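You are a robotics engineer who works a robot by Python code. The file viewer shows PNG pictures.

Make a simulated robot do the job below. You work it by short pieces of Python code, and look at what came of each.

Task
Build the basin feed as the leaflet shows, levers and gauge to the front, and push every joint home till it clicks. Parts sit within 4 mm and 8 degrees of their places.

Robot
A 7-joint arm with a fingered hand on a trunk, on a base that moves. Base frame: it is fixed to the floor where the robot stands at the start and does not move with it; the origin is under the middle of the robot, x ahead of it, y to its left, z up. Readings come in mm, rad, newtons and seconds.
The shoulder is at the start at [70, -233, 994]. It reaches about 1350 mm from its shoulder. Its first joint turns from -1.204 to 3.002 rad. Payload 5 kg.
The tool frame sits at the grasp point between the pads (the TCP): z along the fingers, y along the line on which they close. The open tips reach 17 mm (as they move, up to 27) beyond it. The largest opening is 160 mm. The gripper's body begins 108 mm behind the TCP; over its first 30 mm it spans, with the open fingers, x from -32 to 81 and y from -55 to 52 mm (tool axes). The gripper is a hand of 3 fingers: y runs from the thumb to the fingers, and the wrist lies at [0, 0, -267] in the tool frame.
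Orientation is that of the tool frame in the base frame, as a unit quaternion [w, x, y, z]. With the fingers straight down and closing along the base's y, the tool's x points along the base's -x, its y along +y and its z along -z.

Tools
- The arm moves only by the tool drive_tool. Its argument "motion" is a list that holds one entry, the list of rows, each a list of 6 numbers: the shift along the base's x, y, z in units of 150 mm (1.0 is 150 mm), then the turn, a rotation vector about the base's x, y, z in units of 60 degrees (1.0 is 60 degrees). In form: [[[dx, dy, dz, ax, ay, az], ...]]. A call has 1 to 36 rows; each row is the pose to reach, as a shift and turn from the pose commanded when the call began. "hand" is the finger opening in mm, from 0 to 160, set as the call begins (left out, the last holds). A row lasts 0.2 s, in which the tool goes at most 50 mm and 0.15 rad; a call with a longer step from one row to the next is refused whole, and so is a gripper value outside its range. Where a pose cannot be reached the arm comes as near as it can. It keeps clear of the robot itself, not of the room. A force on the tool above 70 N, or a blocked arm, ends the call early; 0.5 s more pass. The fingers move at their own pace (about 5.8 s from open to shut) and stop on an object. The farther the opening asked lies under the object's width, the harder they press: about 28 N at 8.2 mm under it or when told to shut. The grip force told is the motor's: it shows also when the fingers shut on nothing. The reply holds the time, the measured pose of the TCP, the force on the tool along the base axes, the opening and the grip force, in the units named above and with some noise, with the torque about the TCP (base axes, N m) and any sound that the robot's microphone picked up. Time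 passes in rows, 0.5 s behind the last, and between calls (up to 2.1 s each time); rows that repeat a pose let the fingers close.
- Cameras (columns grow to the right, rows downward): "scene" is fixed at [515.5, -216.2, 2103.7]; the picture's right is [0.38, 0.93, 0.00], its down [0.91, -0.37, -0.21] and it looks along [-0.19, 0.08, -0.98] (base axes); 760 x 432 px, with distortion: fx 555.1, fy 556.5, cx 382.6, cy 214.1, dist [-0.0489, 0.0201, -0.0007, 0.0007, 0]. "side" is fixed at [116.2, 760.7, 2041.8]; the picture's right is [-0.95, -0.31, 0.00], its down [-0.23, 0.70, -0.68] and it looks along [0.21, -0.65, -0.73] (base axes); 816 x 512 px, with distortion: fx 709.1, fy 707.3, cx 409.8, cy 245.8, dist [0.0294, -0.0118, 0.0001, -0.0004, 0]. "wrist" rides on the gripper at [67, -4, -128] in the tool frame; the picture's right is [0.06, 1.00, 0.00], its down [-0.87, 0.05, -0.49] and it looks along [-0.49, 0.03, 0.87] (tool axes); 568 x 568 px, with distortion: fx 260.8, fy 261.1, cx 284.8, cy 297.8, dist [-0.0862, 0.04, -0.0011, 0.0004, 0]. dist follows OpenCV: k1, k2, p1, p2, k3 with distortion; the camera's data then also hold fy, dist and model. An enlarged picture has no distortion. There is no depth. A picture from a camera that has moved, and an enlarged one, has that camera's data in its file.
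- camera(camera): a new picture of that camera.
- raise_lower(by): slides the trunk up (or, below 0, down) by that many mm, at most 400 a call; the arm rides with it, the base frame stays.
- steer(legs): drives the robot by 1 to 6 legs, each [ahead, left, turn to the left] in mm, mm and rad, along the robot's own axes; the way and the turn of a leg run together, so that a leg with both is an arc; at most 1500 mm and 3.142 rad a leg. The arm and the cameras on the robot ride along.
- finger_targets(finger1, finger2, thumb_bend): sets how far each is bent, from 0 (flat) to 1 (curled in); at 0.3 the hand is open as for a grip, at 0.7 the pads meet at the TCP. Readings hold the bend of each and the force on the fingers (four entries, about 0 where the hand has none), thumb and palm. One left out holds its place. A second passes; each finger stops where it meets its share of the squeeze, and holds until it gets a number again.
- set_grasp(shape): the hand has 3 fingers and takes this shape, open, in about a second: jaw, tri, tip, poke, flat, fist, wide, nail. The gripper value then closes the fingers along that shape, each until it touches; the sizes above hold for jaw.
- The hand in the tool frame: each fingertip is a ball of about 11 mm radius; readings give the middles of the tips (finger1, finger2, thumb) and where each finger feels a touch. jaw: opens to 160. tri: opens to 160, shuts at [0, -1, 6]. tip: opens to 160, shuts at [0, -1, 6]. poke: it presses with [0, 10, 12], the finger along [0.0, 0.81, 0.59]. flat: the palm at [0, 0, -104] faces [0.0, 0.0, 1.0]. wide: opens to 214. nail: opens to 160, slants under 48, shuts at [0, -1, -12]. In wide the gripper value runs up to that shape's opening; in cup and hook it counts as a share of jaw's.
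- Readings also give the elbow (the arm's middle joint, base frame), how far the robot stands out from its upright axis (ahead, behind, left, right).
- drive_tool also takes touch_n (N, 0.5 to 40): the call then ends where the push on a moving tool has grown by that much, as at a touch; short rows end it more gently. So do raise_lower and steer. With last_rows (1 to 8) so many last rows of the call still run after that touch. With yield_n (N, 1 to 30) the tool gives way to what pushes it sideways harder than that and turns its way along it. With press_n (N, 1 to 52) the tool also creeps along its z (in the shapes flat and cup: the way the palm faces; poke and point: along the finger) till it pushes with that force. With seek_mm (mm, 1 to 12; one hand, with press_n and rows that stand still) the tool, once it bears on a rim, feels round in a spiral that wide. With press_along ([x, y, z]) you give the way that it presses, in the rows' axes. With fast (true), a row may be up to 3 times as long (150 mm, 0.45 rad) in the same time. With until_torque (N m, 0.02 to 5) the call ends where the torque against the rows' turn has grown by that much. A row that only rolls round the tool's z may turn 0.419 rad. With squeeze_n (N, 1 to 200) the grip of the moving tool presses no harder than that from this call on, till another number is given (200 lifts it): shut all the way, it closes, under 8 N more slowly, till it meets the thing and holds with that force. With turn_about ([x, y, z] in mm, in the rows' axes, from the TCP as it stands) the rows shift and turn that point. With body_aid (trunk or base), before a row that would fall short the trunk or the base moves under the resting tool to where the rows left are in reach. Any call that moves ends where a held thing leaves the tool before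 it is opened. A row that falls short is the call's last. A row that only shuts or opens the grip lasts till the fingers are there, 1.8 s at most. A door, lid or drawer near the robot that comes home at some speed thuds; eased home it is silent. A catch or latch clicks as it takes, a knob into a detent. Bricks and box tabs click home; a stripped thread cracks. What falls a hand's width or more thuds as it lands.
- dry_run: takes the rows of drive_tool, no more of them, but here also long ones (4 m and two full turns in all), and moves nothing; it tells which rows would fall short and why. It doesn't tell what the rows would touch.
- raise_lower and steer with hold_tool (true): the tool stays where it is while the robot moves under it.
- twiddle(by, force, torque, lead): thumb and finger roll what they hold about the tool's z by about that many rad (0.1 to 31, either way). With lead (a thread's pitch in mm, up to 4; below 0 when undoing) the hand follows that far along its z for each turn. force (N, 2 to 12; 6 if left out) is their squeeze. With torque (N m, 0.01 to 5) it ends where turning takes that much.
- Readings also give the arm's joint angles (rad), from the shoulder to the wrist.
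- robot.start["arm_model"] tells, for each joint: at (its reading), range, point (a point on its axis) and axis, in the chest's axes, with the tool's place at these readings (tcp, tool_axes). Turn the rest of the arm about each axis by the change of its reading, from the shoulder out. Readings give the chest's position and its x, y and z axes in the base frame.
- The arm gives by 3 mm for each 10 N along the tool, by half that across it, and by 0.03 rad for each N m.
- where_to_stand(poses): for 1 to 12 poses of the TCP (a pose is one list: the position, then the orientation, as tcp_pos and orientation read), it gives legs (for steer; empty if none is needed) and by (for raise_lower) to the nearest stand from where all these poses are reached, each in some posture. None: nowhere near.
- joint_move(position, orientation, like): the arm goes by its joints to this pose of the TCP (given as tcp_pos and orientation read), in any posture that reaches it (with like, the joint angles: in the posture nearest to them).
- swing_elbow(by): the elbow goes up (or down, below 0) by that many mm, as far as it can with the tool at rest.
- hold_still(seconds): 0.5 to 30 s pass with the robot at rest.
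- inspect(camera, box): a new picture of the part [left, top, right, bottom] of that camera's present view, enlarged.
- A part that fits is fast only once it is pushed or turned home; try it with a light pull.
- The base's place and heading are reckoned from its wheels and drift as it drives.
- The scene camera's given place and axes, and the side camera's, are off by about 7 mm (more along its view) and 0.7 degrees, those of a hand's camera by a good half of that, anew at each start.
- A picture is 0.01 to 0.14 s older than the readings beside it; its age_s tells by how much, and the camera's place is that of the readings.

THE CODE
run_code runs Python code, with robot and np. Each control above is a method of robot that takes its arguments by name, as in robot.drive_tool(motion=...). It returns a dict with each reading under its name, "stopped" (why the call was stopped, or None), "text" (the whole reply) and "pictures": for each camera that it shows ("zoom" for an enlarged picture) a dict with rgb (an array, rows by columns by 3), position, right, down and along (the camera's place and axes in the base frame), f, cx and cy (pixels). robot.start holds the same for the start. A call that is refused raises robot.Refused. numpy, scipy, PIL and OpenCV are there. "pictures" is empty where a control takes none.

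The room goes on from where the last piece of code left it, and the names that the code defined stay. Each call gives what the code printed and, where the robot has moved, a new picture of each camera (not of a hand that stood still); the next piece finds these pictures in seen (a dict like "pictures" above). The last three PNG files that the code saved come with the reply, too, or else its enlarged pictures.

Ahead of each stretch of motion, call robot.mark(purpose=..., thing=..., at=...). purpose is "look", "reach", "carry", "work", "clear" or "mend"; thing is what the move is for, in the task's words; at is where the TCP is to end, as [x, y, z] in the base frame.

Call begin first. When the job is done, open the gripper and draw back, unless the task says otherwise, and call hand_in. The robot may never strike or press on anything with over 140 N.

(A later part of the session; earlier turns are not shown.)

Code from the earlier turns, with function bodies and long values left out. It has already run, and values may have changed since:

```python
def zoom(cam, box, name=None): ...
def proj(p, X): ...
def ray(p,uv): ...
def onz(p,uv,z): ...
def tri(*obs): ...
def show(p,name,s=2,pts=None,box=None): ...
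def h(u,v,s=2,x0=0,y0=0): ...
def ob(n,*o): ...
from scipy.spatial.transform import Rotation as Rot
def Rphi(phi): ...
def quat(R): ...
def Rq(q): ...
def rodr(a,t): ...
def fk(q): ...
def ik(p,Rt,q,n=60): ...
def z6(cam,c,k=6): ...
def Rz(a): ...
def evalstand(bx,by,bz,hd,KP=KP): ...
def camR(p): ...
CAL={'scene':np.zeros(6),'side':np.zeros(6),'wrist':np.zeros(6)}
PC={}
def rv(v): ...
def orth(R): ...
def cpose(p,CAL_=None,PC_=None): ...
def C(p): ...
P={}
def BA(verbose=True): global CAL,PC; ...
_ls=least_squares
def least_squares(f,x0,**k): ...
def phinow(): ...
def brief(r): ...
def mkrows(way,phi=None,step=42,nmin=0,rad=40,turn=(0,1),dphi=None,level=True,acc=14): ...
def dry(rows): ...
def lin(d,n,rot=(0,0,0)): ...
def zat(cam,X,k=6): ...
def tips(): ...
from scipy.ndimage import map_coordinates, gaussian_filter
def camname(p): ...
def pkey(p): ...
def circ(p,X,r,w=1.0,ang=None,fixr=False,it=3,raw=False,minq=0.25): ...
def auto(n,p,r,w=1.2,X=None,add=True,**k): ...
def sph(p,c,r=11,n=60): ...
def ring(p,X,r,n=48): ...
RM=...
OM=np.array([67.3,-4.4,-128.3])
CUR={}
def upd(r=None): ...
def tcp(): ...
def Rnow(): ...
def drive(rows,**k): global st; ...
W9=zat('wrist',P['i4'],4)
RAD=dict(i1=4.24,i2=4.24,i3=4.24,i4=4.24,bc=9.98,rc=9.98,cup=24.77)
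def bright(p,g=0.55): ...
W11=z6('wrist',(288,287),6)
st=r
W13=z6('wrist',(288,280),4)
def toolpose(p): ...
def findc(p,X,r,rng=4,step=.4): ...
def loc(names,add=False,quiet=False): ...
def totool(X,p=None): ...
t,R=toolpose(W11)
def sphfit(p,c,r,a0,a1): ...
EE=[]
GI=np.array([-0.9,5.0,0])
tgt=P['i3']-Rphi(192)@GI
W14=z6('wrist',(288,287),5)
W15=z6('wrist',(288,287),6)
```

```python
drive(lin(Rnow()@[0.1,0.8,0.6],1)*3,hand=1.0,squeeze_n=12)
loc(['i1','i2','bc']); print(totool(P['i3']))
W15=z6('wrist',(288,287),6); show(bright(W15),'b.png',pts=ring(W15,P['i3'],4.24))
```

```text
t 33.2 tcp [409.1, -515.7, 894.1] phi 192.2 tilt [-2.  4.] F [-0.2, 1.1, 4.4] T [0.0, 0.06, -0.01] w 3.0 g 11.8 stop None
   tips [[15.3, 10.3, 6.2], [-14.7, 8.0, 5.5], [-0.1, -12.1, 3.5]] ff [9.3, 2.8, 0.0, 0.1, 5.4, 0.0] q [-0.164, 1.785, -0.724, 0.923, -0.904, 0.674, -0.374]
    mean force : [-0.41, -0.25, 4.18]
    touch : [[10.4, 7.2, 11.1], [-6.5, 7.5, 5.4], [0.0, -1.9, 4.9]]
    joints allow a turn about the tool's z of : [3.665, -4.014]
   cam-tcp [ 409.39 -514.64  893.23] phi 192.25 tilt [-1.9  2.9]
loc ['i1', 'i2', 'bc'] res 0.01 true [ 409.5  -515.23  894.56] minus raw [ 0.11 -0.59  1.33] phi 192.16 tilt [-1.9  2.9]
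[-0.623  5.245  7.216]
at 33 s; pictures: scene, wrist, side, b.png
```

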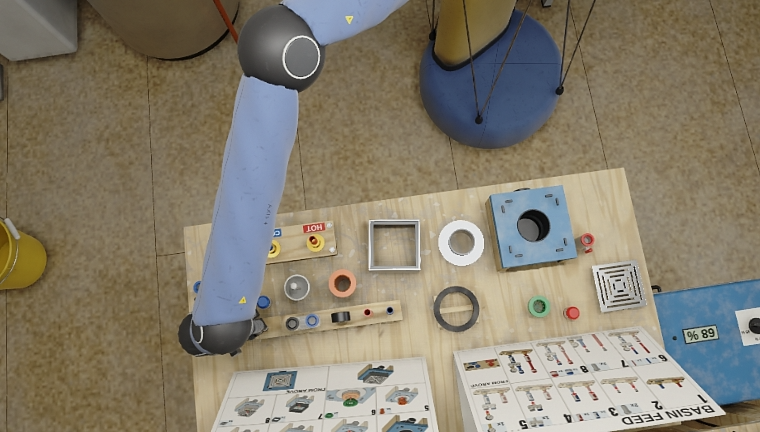

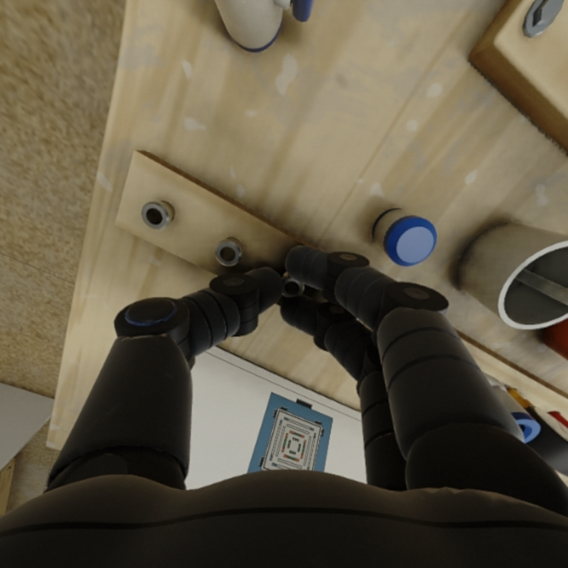

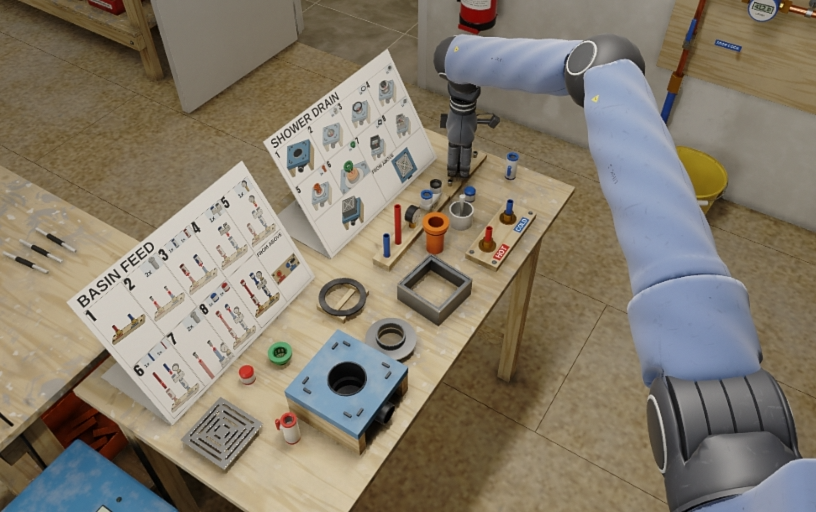

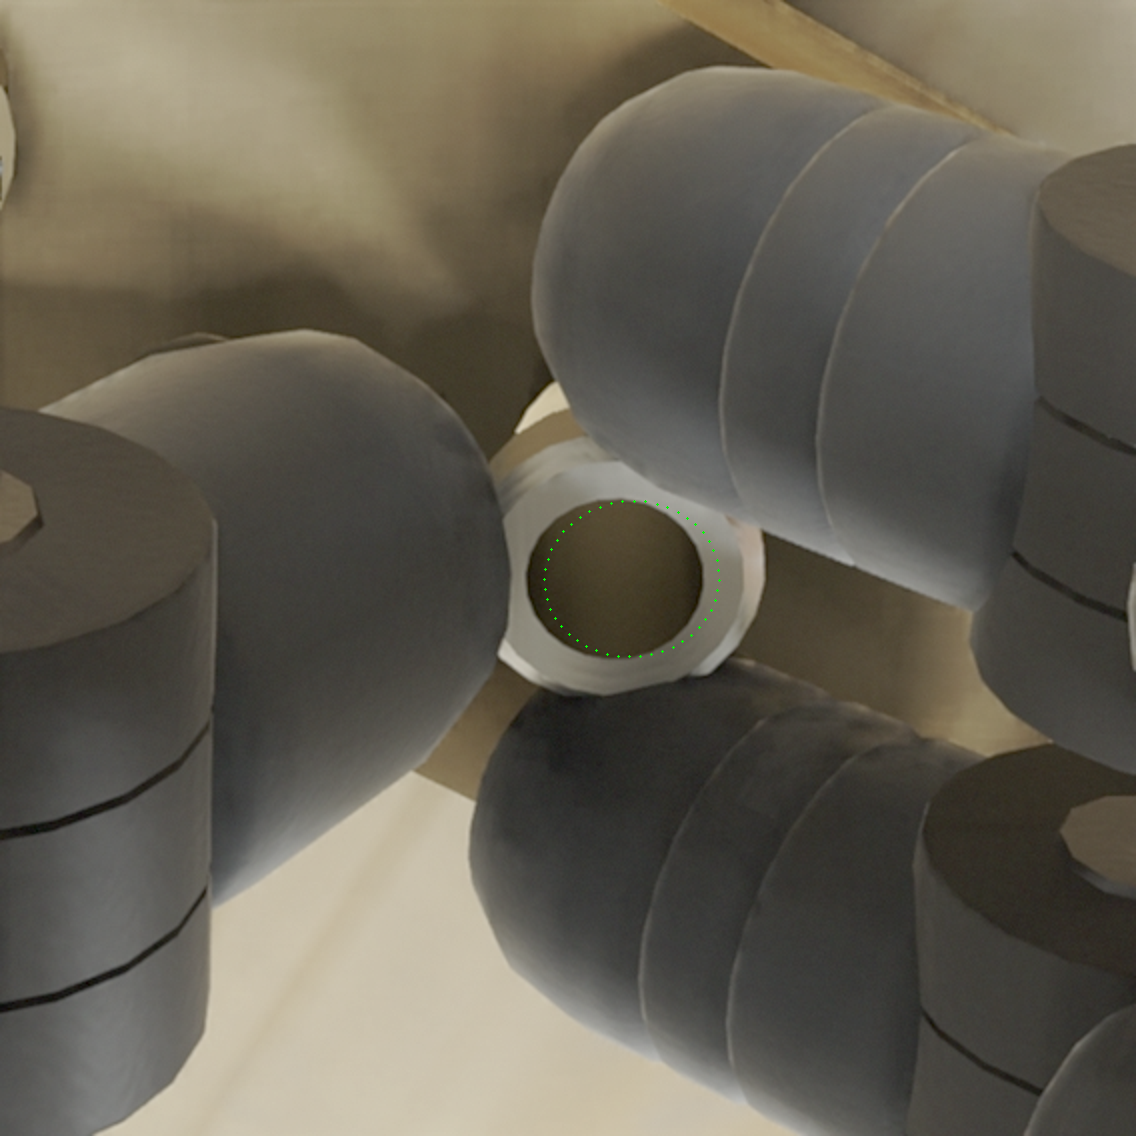

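```python
robot.mark(purpose='carry',thing='first insert',at=[261,-402,940])
drive([np.r_[np.array([0,0,z])/150,0,0,0] for z in (3,8,16,26,36)])
loc(['i1','i2','bc','cup'],add=True)
W16=z6('wrist',(288,280),6); show(bright(W16),'a.png')
B8=zat('side',tcp()); show(bright(B8,.7),'b.png',3,box=(250,130,570,450))
```

```text
t 34.7 tcp [407.9, -514.2, 928.6] phi 192.2 tilt [-0.  2.] F [0.7, 0.4, 0.8] T [-0.01, -0.01, 0.01] w 0.0 g 10.7 stop None
   tips [[15.2, 8.7, 5.9], [-15.2, 4.5, 3.4], [0.6, -8.2, 3.7]] ff [6.7, 6.4, 0.0, 0.0, 4.9, 0.1] q [-0.101, 1.831, -0.782, 0.955, -0.92, 0.691, -0.372]
    touch : [[6.4, 7.9, 5.3], [-6.8, 5.5, 5.4], [-0.7, 1.3, 3.9]]
    joints allow a turn about the tool's z of : [3.665, -4.189]
   cam-tcp [ 406.9  -514.86  928.3 ] phi 192.30 tilt [-2.5  3.2]
loc ['i1', 'i2', 'bc', 'cup'] res 0.03 true [ 408.83 -513.76  929.49] minus raw [1.92 1.1  1.19] phi 192.20 tilt [-1.3  1.6]
at 35 s; pictures: scene, wrist, side, a.png, b.png
```

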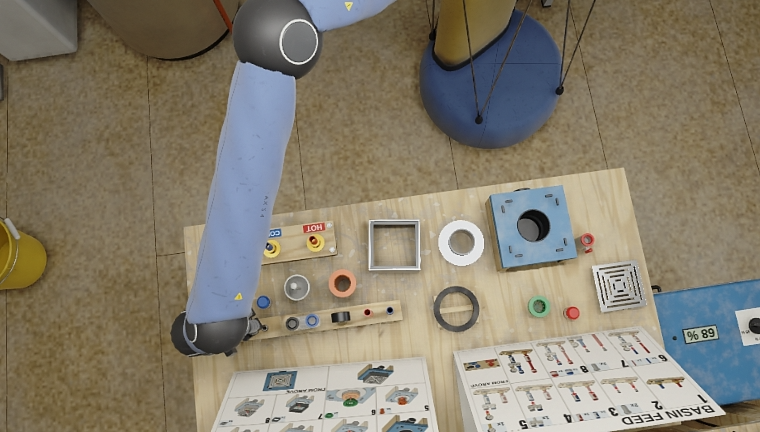

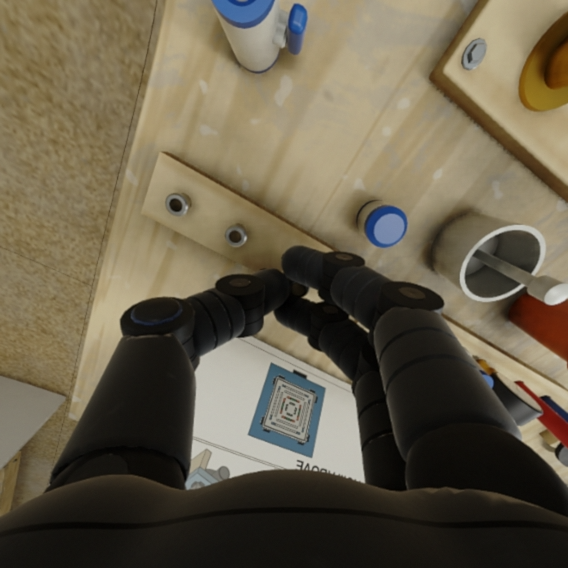

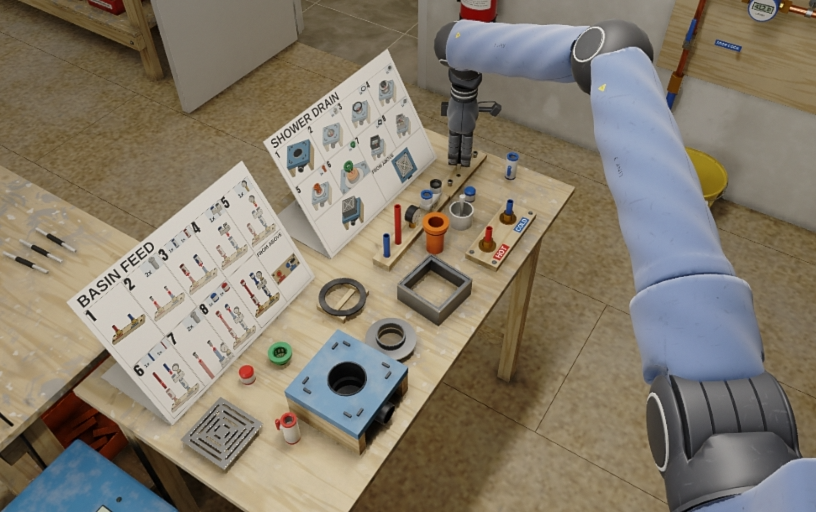

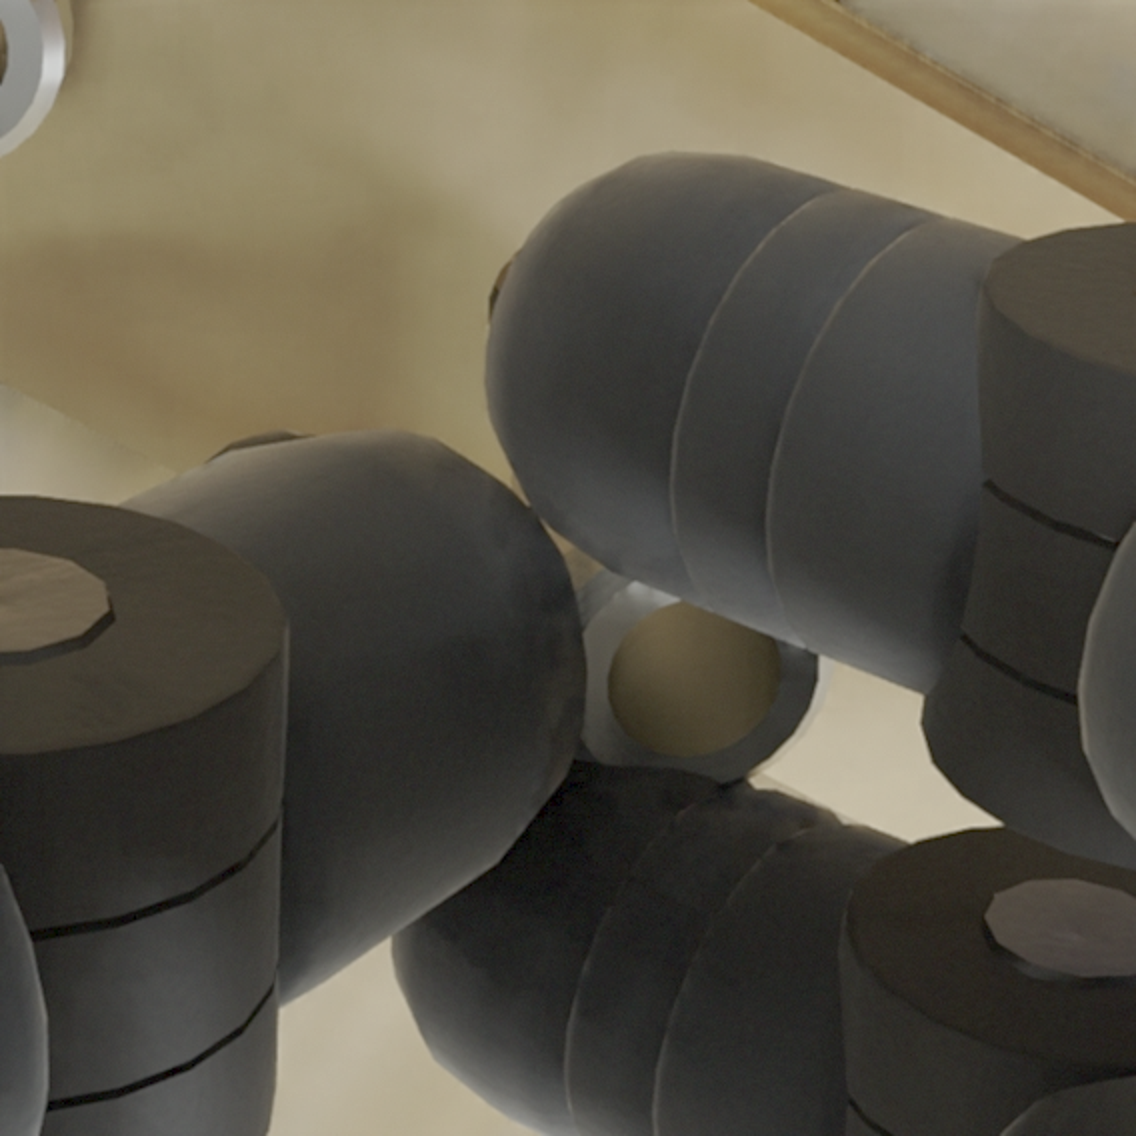

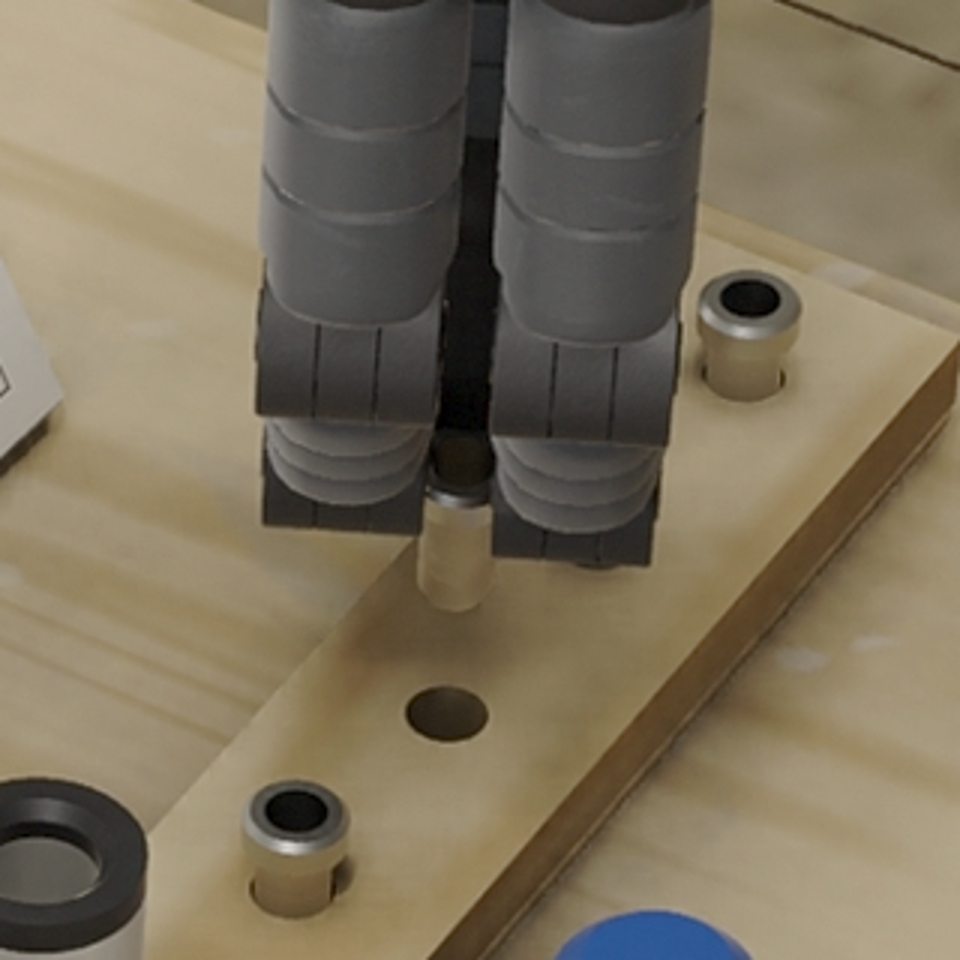

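```python
def circ3(p,c,ab,r,w=.8,ang=None,zprior=None,it=4):
    """tilted circle in the tool frame: centre c, axis slopes ab (dx/dz, dy/dz)"""
    q=C(p); t,R=toolpose(p); im=gaussian_filter(np.sqrt(p['rgb'].astype(float)),(.8,.8,0)); x=np.r_[c,ab].astype(float); x0=x.copy()
    a=np.radians(np.arange(0,360,3) if ang is None else ang); o=(q['position']-t)@R
    def basis(x):
        n=np.array([x[3],x[4],1]); n/=np.linalg.norm(n); e1=np.array([1.,0,0])-n*n[0]; e1/=np.linalg.norm(e1); return n,e1,np.cross(n,e1)
    for i in range(it):
        n,e1,e2=basis(x); U=np.cos(a)[:,None]*e1+np.sin(a)[:,None]*e2; s=np.linspace(-w,w,61); pts=x[:3]+U[:,None]*(r+s)[None,:,None]
        uv=proj(q,t+pts.reshape(-1,3)@R.T); v=np.stack([map_coordinates(im[...,k],[uv[:,1],uv[:,0]],order=1) for k in range(3)],1).reshape(len(a),61,3)
        g=gaussian_filter(np.linalg.norm(np.gradient(v,axis=1),axis=2),(0,2)); E=pts[np.arange(len(a)),g.argmax(1)]; D=E-o
        def f(x):
            n,_,_=basis(x); Y=o+D*(((x[:3]-o)@n)/(D@n))[:,None]; return np.r_[np.linalg.norm(Y-x[:3],axis=1)-r,(x[2]-x0[2])*(zprior or .002)]
        x=_ls(f,x,loss='cauchy',f_scale=max(.03,w*.1)).x; w=max(w*.6,.25)
    res=f(x)[:-1]; return x,float((abs(res)<.06).mean()),proj(q,t+E@R.T)
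def tring(p,pw,c,ab,s,r,n=36):
    t,R=toolpose(pw); nn=np.array([ab[0],ab[1],1]); nn/=np.linalg.norm(nn); e1=np.array([1.,0,0])-nn*nn[0]; e1/=np.linalg.norm(e1); e2=np.cross(nn,e1); a=np.linspace(0,2*np.pi,n,endpoint=False)
    return proj(C(p),t+(c+s*nn+r*(np.cos(a)[:,None]*e1+np.sin(a)[:,None]*e2))@R.T)
c0=totool(onz(C(W16),h(695,677),tcp()[2]-6.5),W16)
x,sh,E=circ3(W16,c0,[0,-.3],4.24,ang=np.arange(65,350,3)); print(x,np.degrees(np.arctan(x[3:])),sh)
show(bright(W16),'a.png',pts=np.concatenate([tring(W16,W16,x[:3],x[3:],s,r) for s,r in ((0,4.24),(0,6.1),(1.1,7.15))]))
show(bright(B8,.7),'b.png',8,box=(350,240,460,360),pts=np.concatenate([tring(B8,W16,x[:3],x[3:],s,r) for s,r in ((0,4.24),(1.1,7.15),(25,5.4))]))
```

```text
[ 0.494  8.041  4.011 -0.003 -0.163] [-0.154 -9.272] 0.9263157894736842
at 35 s; pictures: a.png, b.png
```

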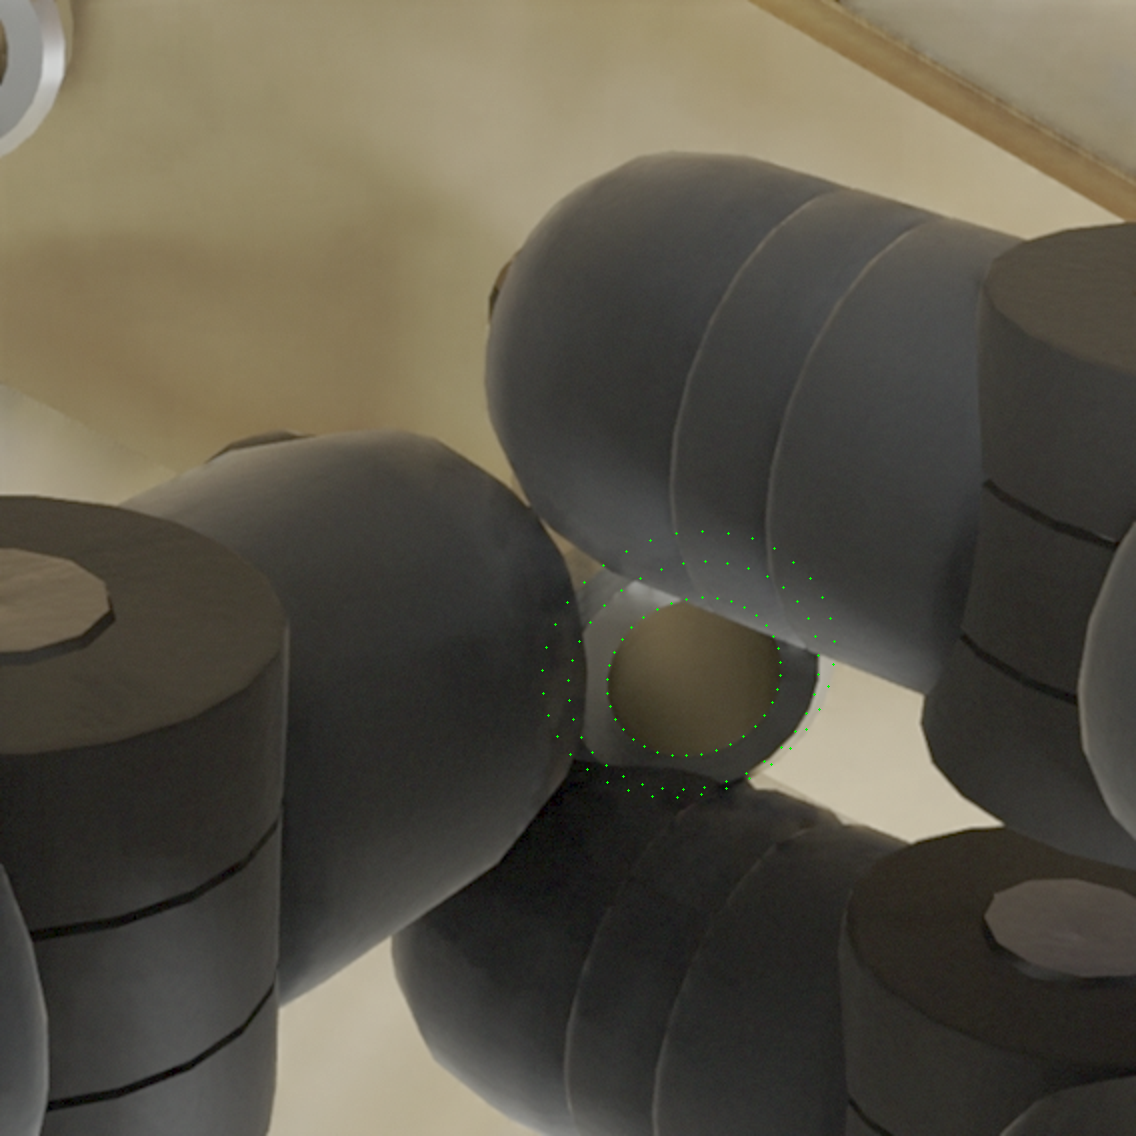

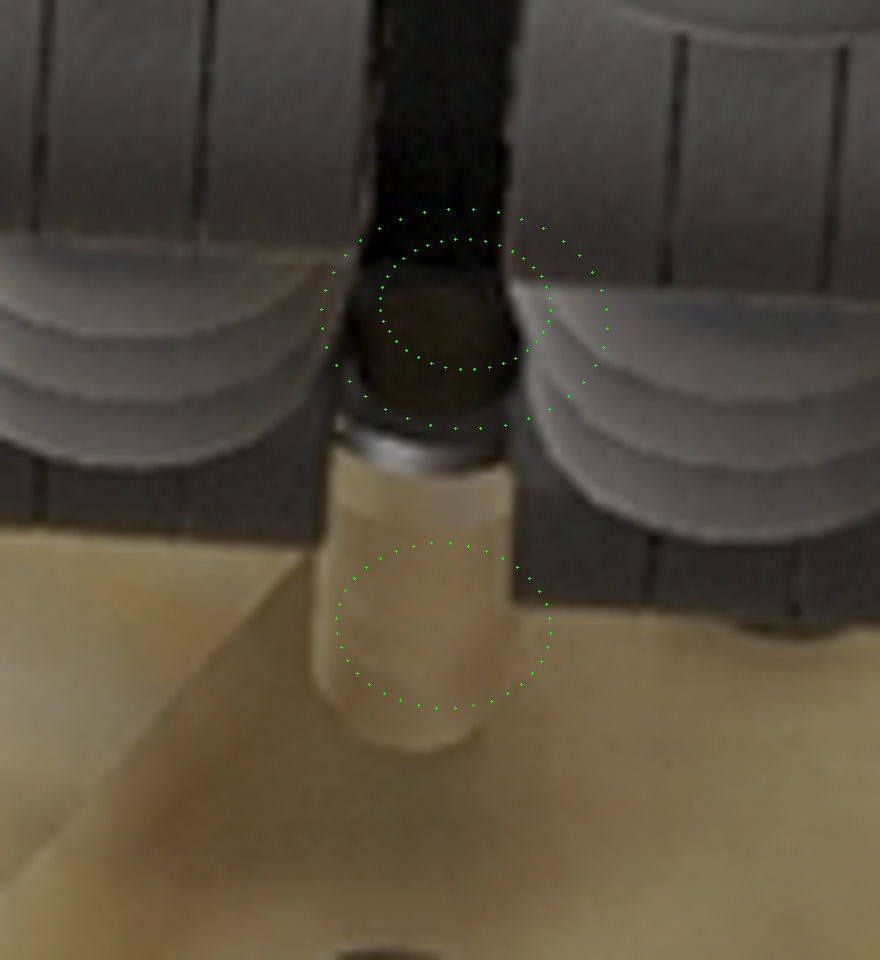

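```python
t,R=toolpose(W16)
X,e=tri((C(W16),proj(C(W16),t+R@x[:3])[0]),(C(B8),h(440,340,8,350,240))); print(totool(X,W16),e)
for rr in (4.28,4.32):
    x2,sh,E=circ3(W16,totool(X,W16),[0,-.16],rr,w=.4,ang=np.arange(65,350,3),zprior=.05); print(x2,np.degrees(np.arctan(x2[3:])),sh)
def Rlean(phi,ab):
    n=np.array([ab[0],ab[1],1.]); n/=np.linalg.norm(n); ax=np.cross(n,[0,0,1.]); s=np.linalg.norm(ax)
    return Rphi(phi)@(rv(ax/s*np.arcsin(s)) if s>1e-9 else np.eye(3))
_mk=mkrows
def mkrows(way,phi=None,ab=(0,0),turn=(0,1),dphi=None,**k):
    f0=phinow()
    if dphi is None: dphi=0 if phi is None else (phi-f0+180)%360-180
    if abs(dphi)<1e-3: dphi=1e-3
    rows=_mk(way,dphi=dphi,turn=turn,level=False,**k)
    tilt=Rot.from_matrix(Rlean(f0,ab)@Rnow().T).as_rotvec(); out=[]
    for r_ in rows:
        ti=(np.degrees(r_[5]*np.radians(60)))/dphi
        out.append(np.r_[r_[:3],(Rot.from_rotvec([0,0,np.radians(dphi)*ti])*Rot.from_rotvec(tilt*ti)).as_rotvec()/np.radians(60)])
    return out
HELD=dict(c=totool(X,W16),ab=np.array([-0.003,-0.163]),L=26)
def heldtip(): n=np.r_[HELD['ab'],1]; return HELD['c']+HELD['L']*n/np.linalg.norm(n)
Rt=Rlean(190,HELD['ab']); tgt=P['cold']+[0,0,0.7+10]-Rt@heldtip(); print(tgt)
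rows=mkrows([tcp()+[-20,15,60],tgt+[0,0,22],tgt],phi=190,ab=HELD['ab'],step=30,acc=8,rad=40,turn=(0,.9)); dry(rows)
robot.mark(purpose='carry',thing='first insert',at=tgt.round().tolist())
drive(rows)
```

```text
[-0.65   8.254  6.254] [0.0, 0.0]
[-0.185  8.166  5.338 -0.003 -0.161] [-0.152 -9.158] 0.9578947368421052
[-0.747  8.274  6.447 -0.001 -0.163] [-0.052 -9.236] 0.9263157894736842
[ 261.417 -406.926  973.142]
12 every row is in reach
fingertips at the last pose, as now bent (base frame): [[244.0, -401.0, 967.0], [274.0, -400.0, 969.0], [262.0, -415.0, 968.0]]
t 35.6 tcp [397.5, -506.9, 956.4] phi 191.7 tilt [-4. 20.] F [-0.4, -0.1, -0.3] T [-0.01, 0.02, -0.01] w 0.0 g 11.6 stop stopped in row 3: the held thing left the tool; the commanded pose is now the measured one
   tips [[14.6, 4.1, 5.1], [-14.6, 3.9, 4.9], [0.5, -7.0, 2.8]] ff [0.1, 0.0, 0.0, 0.0, 0.0, 0.0] q [-0.014, 1.873, -0.859, 1.0, -0.932, 0.716, -0.363]
    joints allow a turn about the tool's z of : [3.665, -4.189]
    stopped in row 3 : the held thing left the tool; the commanded pose is now the measured one
   cam-tcp [ 397.17 -505.75  956.91] phi 191.74 tilt [-1.  19.1]
at 36 s; pictures: scene, wrist, side
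```

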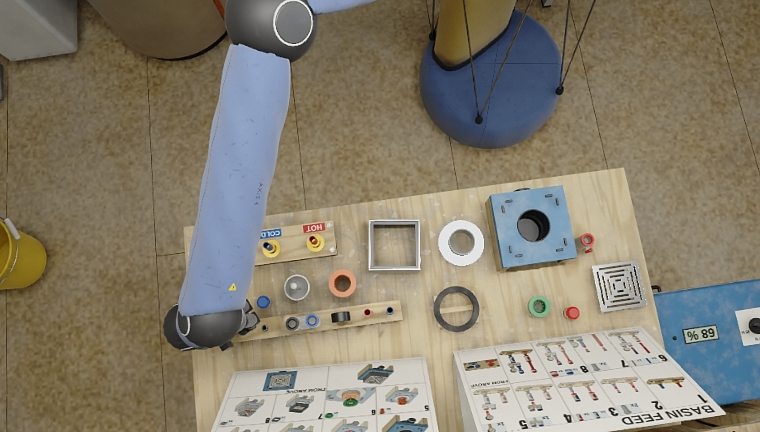

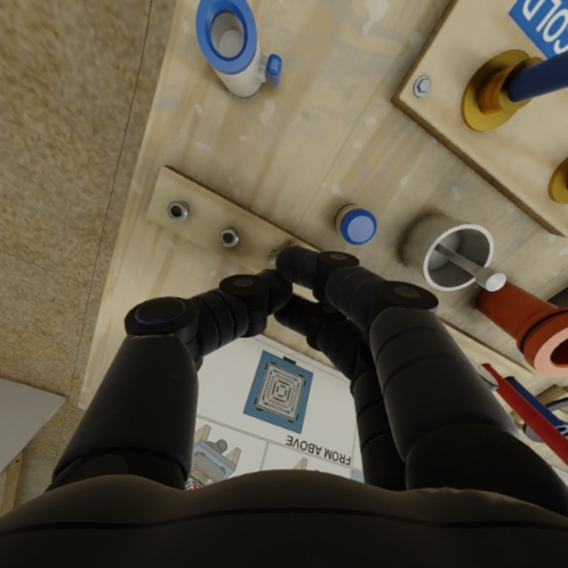

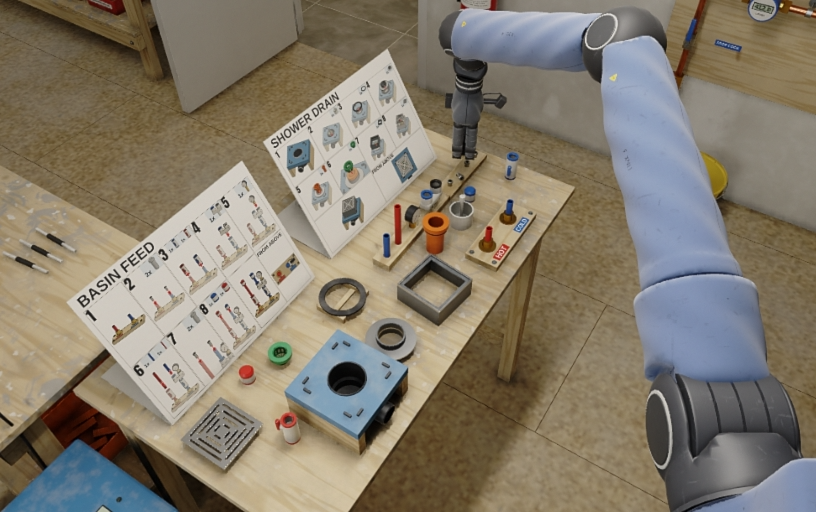

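```python
loc(['i1','i2','bc','cup','bv'],add=True)
B9=zat('side',P['i3']); show(bright(B9,.7),'a.png',3,box=(230,100,590,420))
W17=z6('wrist',(270,255),5); show(bright(W17),'b.png')
print(st['text'])
```

```text
loc ['i1', 'i2', 'bc', 'cup', 'bv'] res 0.04 true [ 398.37 -507.2   956.85] minus raw [ 1.19 -1.45 -0.06] phi 191.66 tilt [-0.6 19.8]
time: 35.6
tcp_pos: [397.5, -506.9, 956.4]
orientation: [-0.001, -0.102, 0.995, 0.01]
ft_force: [-0.4, -0.1, -0.3]
torque: [-0.01, 0.02, -0.01]
width: 0.0
grip_force: 11.6
shape: tri
bend: [0.72, 0.72, 0.72]
finger forces: [0.1, 0.0, 0.0, 0.0, 0.0, 0.0]
fingertips: [[14.6, 4.1, 5.1], [-14.6, 3.9, 4.9], [0.5, -7.0, 2.8]]
joint angles: [-0.014, 1.873, -0.859, 1.0, -0.932, 0.716, -0.363]
elbow: [96.1, -200.7, 1475.0]
joints allow a turn about the tool's z of: [3.665, -4.189]
trunk travel left (down, up): [-725.0, 215.0]
robot x, y, heading: [-230.5, 513.7, 0.31]
stands out: [387.0, 280.0, 280.0, 1230.0]
chest position: [-226.4, 502.9, 1334.7]
chest axes: [[0.9526, 0.3043, -0.0013], [-0.3042, 0.9526, 0.0075], [0.0035, -0.0067, 1.0]]
stopped in row 3: the held thing left the tool; the commanded pose is now the measured one
at 36 s; pictures: a.png, b.png
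```

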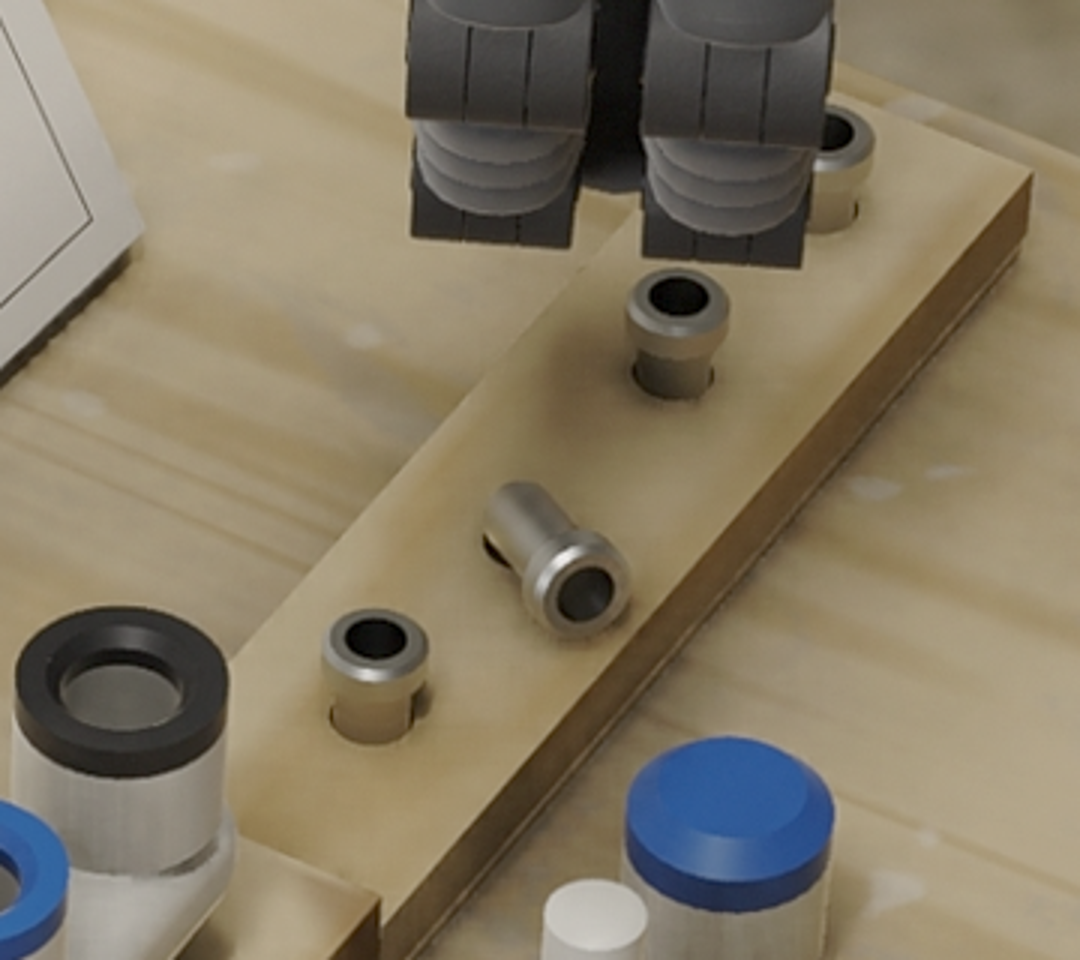

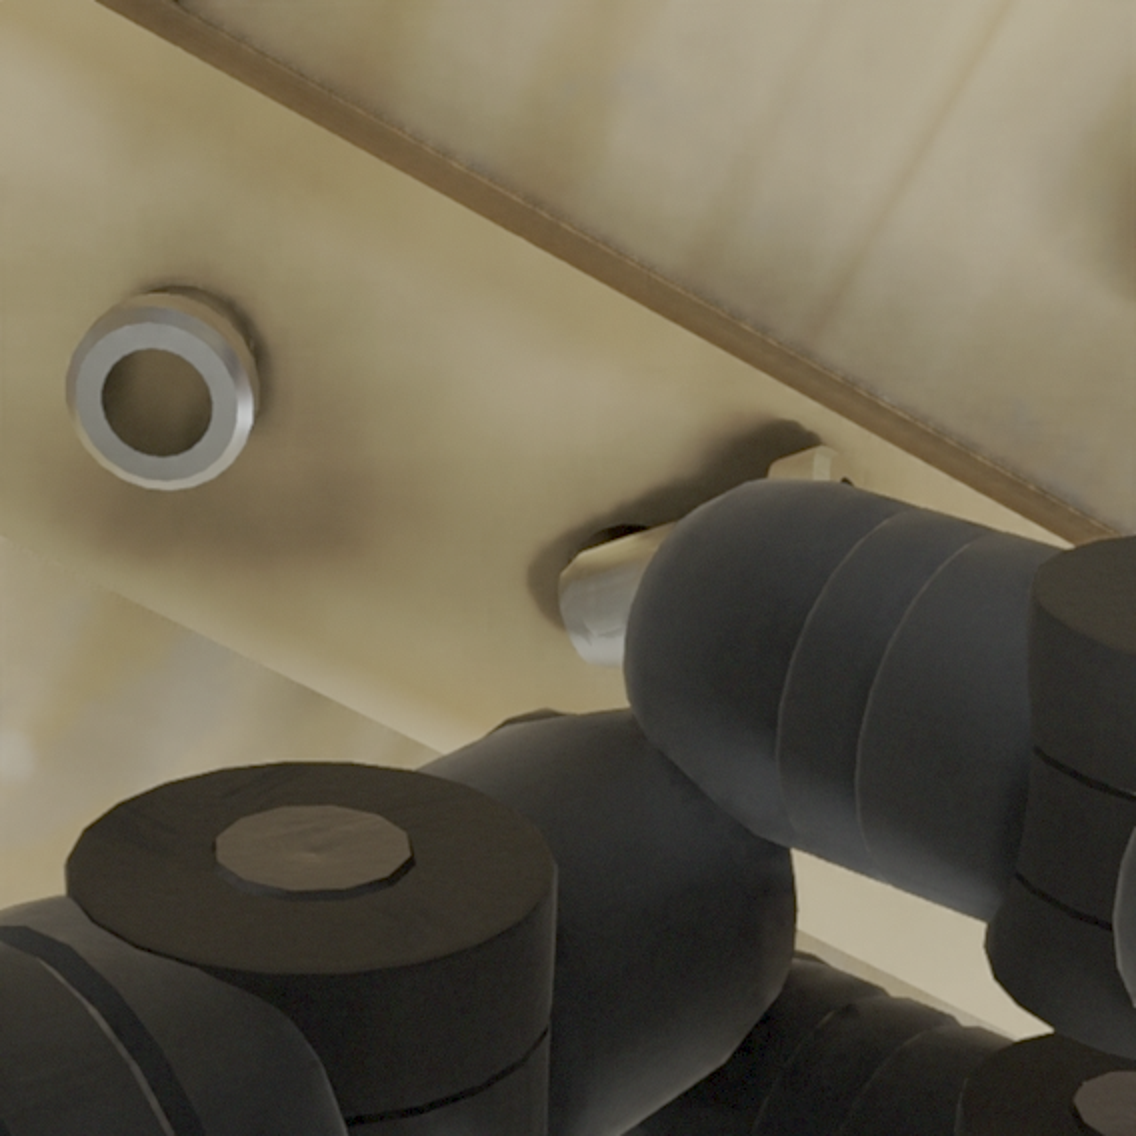

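```python
PROF=[(0,4.28),(0,6.1),(1.1,7.15),(5.8,7.15),(5.8,5.4),(23.5,5.4),(26,4.4)]
def wring(p,c,n,s,r,N=36):
    n=np.array(n,float); n/=np.linalg.norm(n); e1=np.cross(n,[0.3,0.2,1.]); e1/=np.linalg.norm(e1); e2=np.cross(n,e1); a=np.linspace(0,2*np.pi,N,endpoint=False)
    return proj(C(p),c+s*n+r*(np.cos(a)[:,None]*e1+np.sin(a)[:,None]*e2))
def model(p,c,n,prof=PROF): return np.concatenate([wring(p,c,n,s,r) for s,r in prof])
ZR=873.1
c=onz(C(B9),h(585,596,3,230,100),ZR+7.9); e=onz(C(B9),h(517,516,3,230,100),ZR+4.8); n=(e-c)/np.linalg.norm(e-c)
print(c,e,np.linalg.norm(e-c),np.degrees(np.arctan2(-n[1],-n[0])),P['i3'])
show(bright(B9,.7),'a.png',10,box=(370,240,460,330),pts=np.concatenate([model(B9,c,n),ring(B9,[*P['i3'][:2],ZR],5.8)]))
show(bright(W17),'b.png',5,box=(250,190,450,370),pts=np.concatenate([model(W17,c,n),ring(W17,[*P['i3'][:2],ZR],5.8)]))
X,rr,rms,sh,E=circ(B8,[*P['i3'][:2],ZR],5.8); print(X,rr,sh)
show(bright(B9,.7),'c.png',10,box=(370,240,460,330))
```

```text
[ 396.225 -493.669  881.   ] [ 410.195 -509.945  877.9  ] 21.671946168076932 130.6394019783696 [ 408.99  -509.949  887.362]
[ 408.956 -510.39   873.1  ] 5.617403197455336 1.0
at 36 s; pictures: a.png, b.png, c.png
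```

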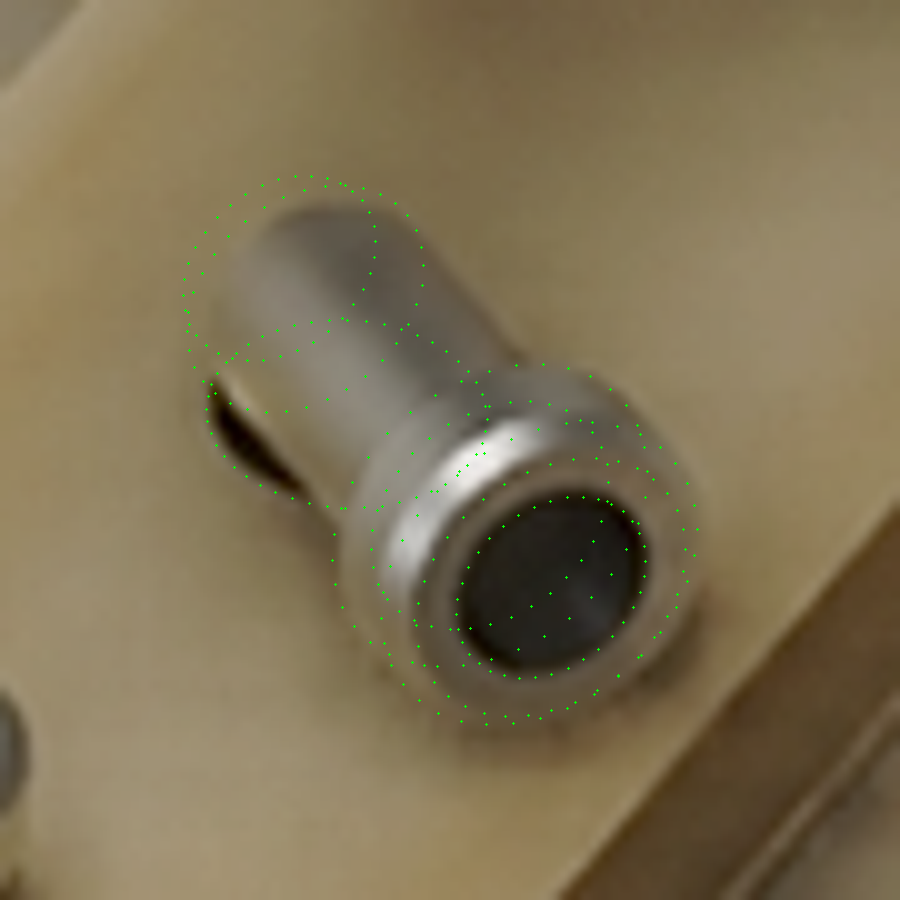

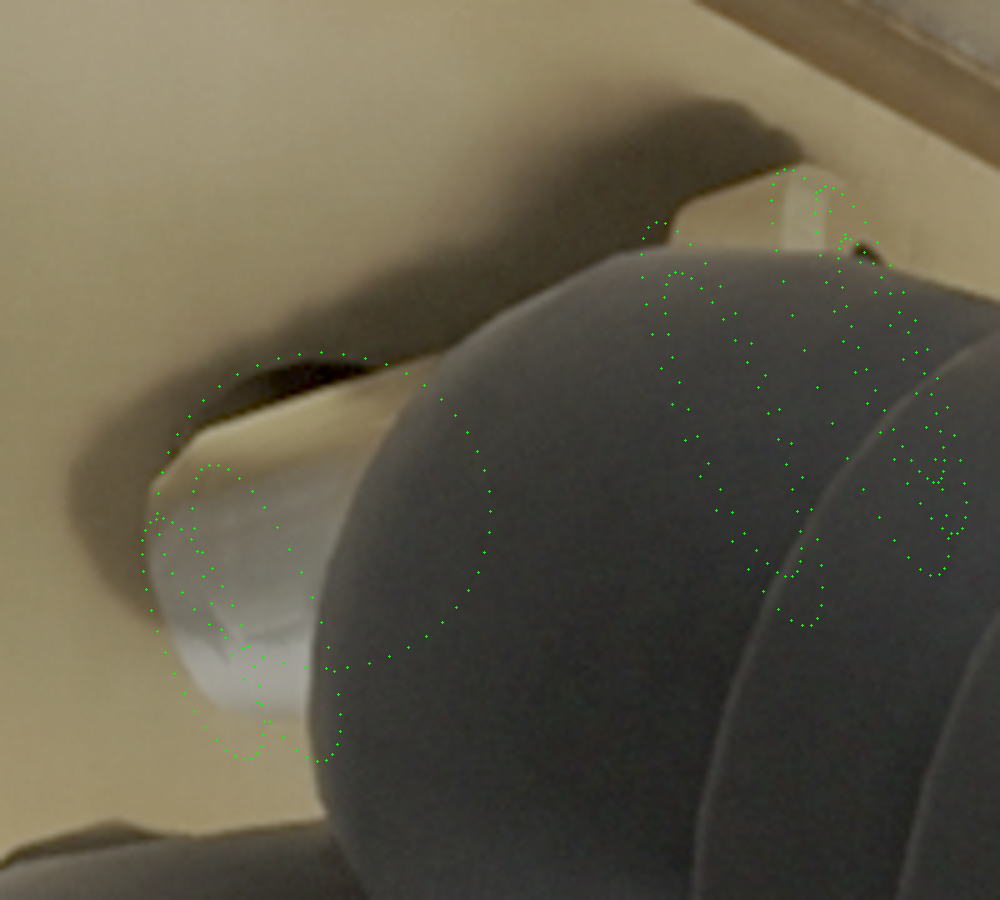

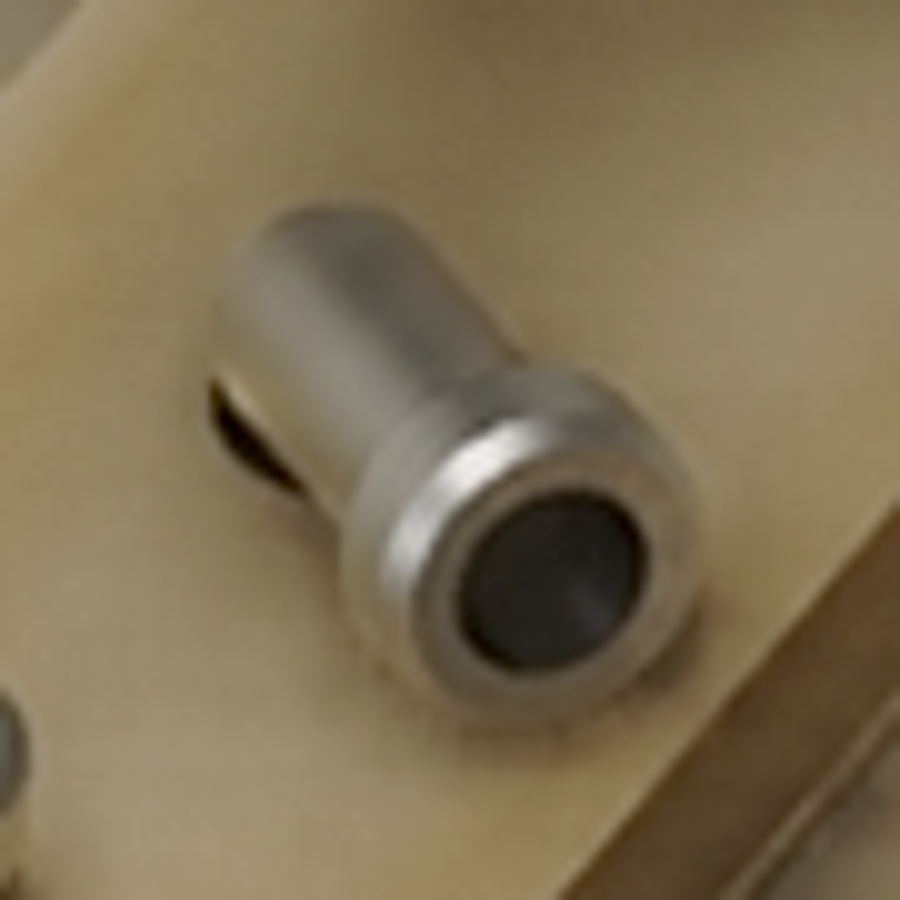

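```python
robot.mark(purpose='mend',thing='fallen insert',at=[398,-496,915])
r=robot.set_grasp(shape='nail'); st=r; brief(r); print(r['bend'])
loc(['i1','i2','bc','cup','bv'])
W18=zat('wrist',[402,-502,879],6); show(bright(W18,.7),'a.png',4,box=(160,160,410,410))
```

```text
t 36.5 tcp [396.4, -506.9, 956.8] phi 191.7 tilt [-4. 22.] F [-0.3, 0.3, -0.2] T [-0.04, -0.02, -0.01] w 159.3 g 0.0 stop None
   tips [[15.2, 89.4, 7.6], [-14.9, 85.5, 7.5], [-0.4, -88.9, 5.4]] ff [0.1, 0.0, 0.1, 0.0, 0.0, 0.1] q [-0.019, 1.871, -0.857, 0.997, -0.934, 0.719, -0.365]
[0.31, 0.33, 0.32]
  skip bc 9.910916858744544 0.425
loc ['i1', 'i2', 'cup', 'bv'] res 0.03 true [ 397.49 -508.    956.23] minus raw [0.52 0.68 1.47] phi 191.64 tilt [-3.1 22.3]
at 37 s; pictures: scene, wrist, side, a.png
```

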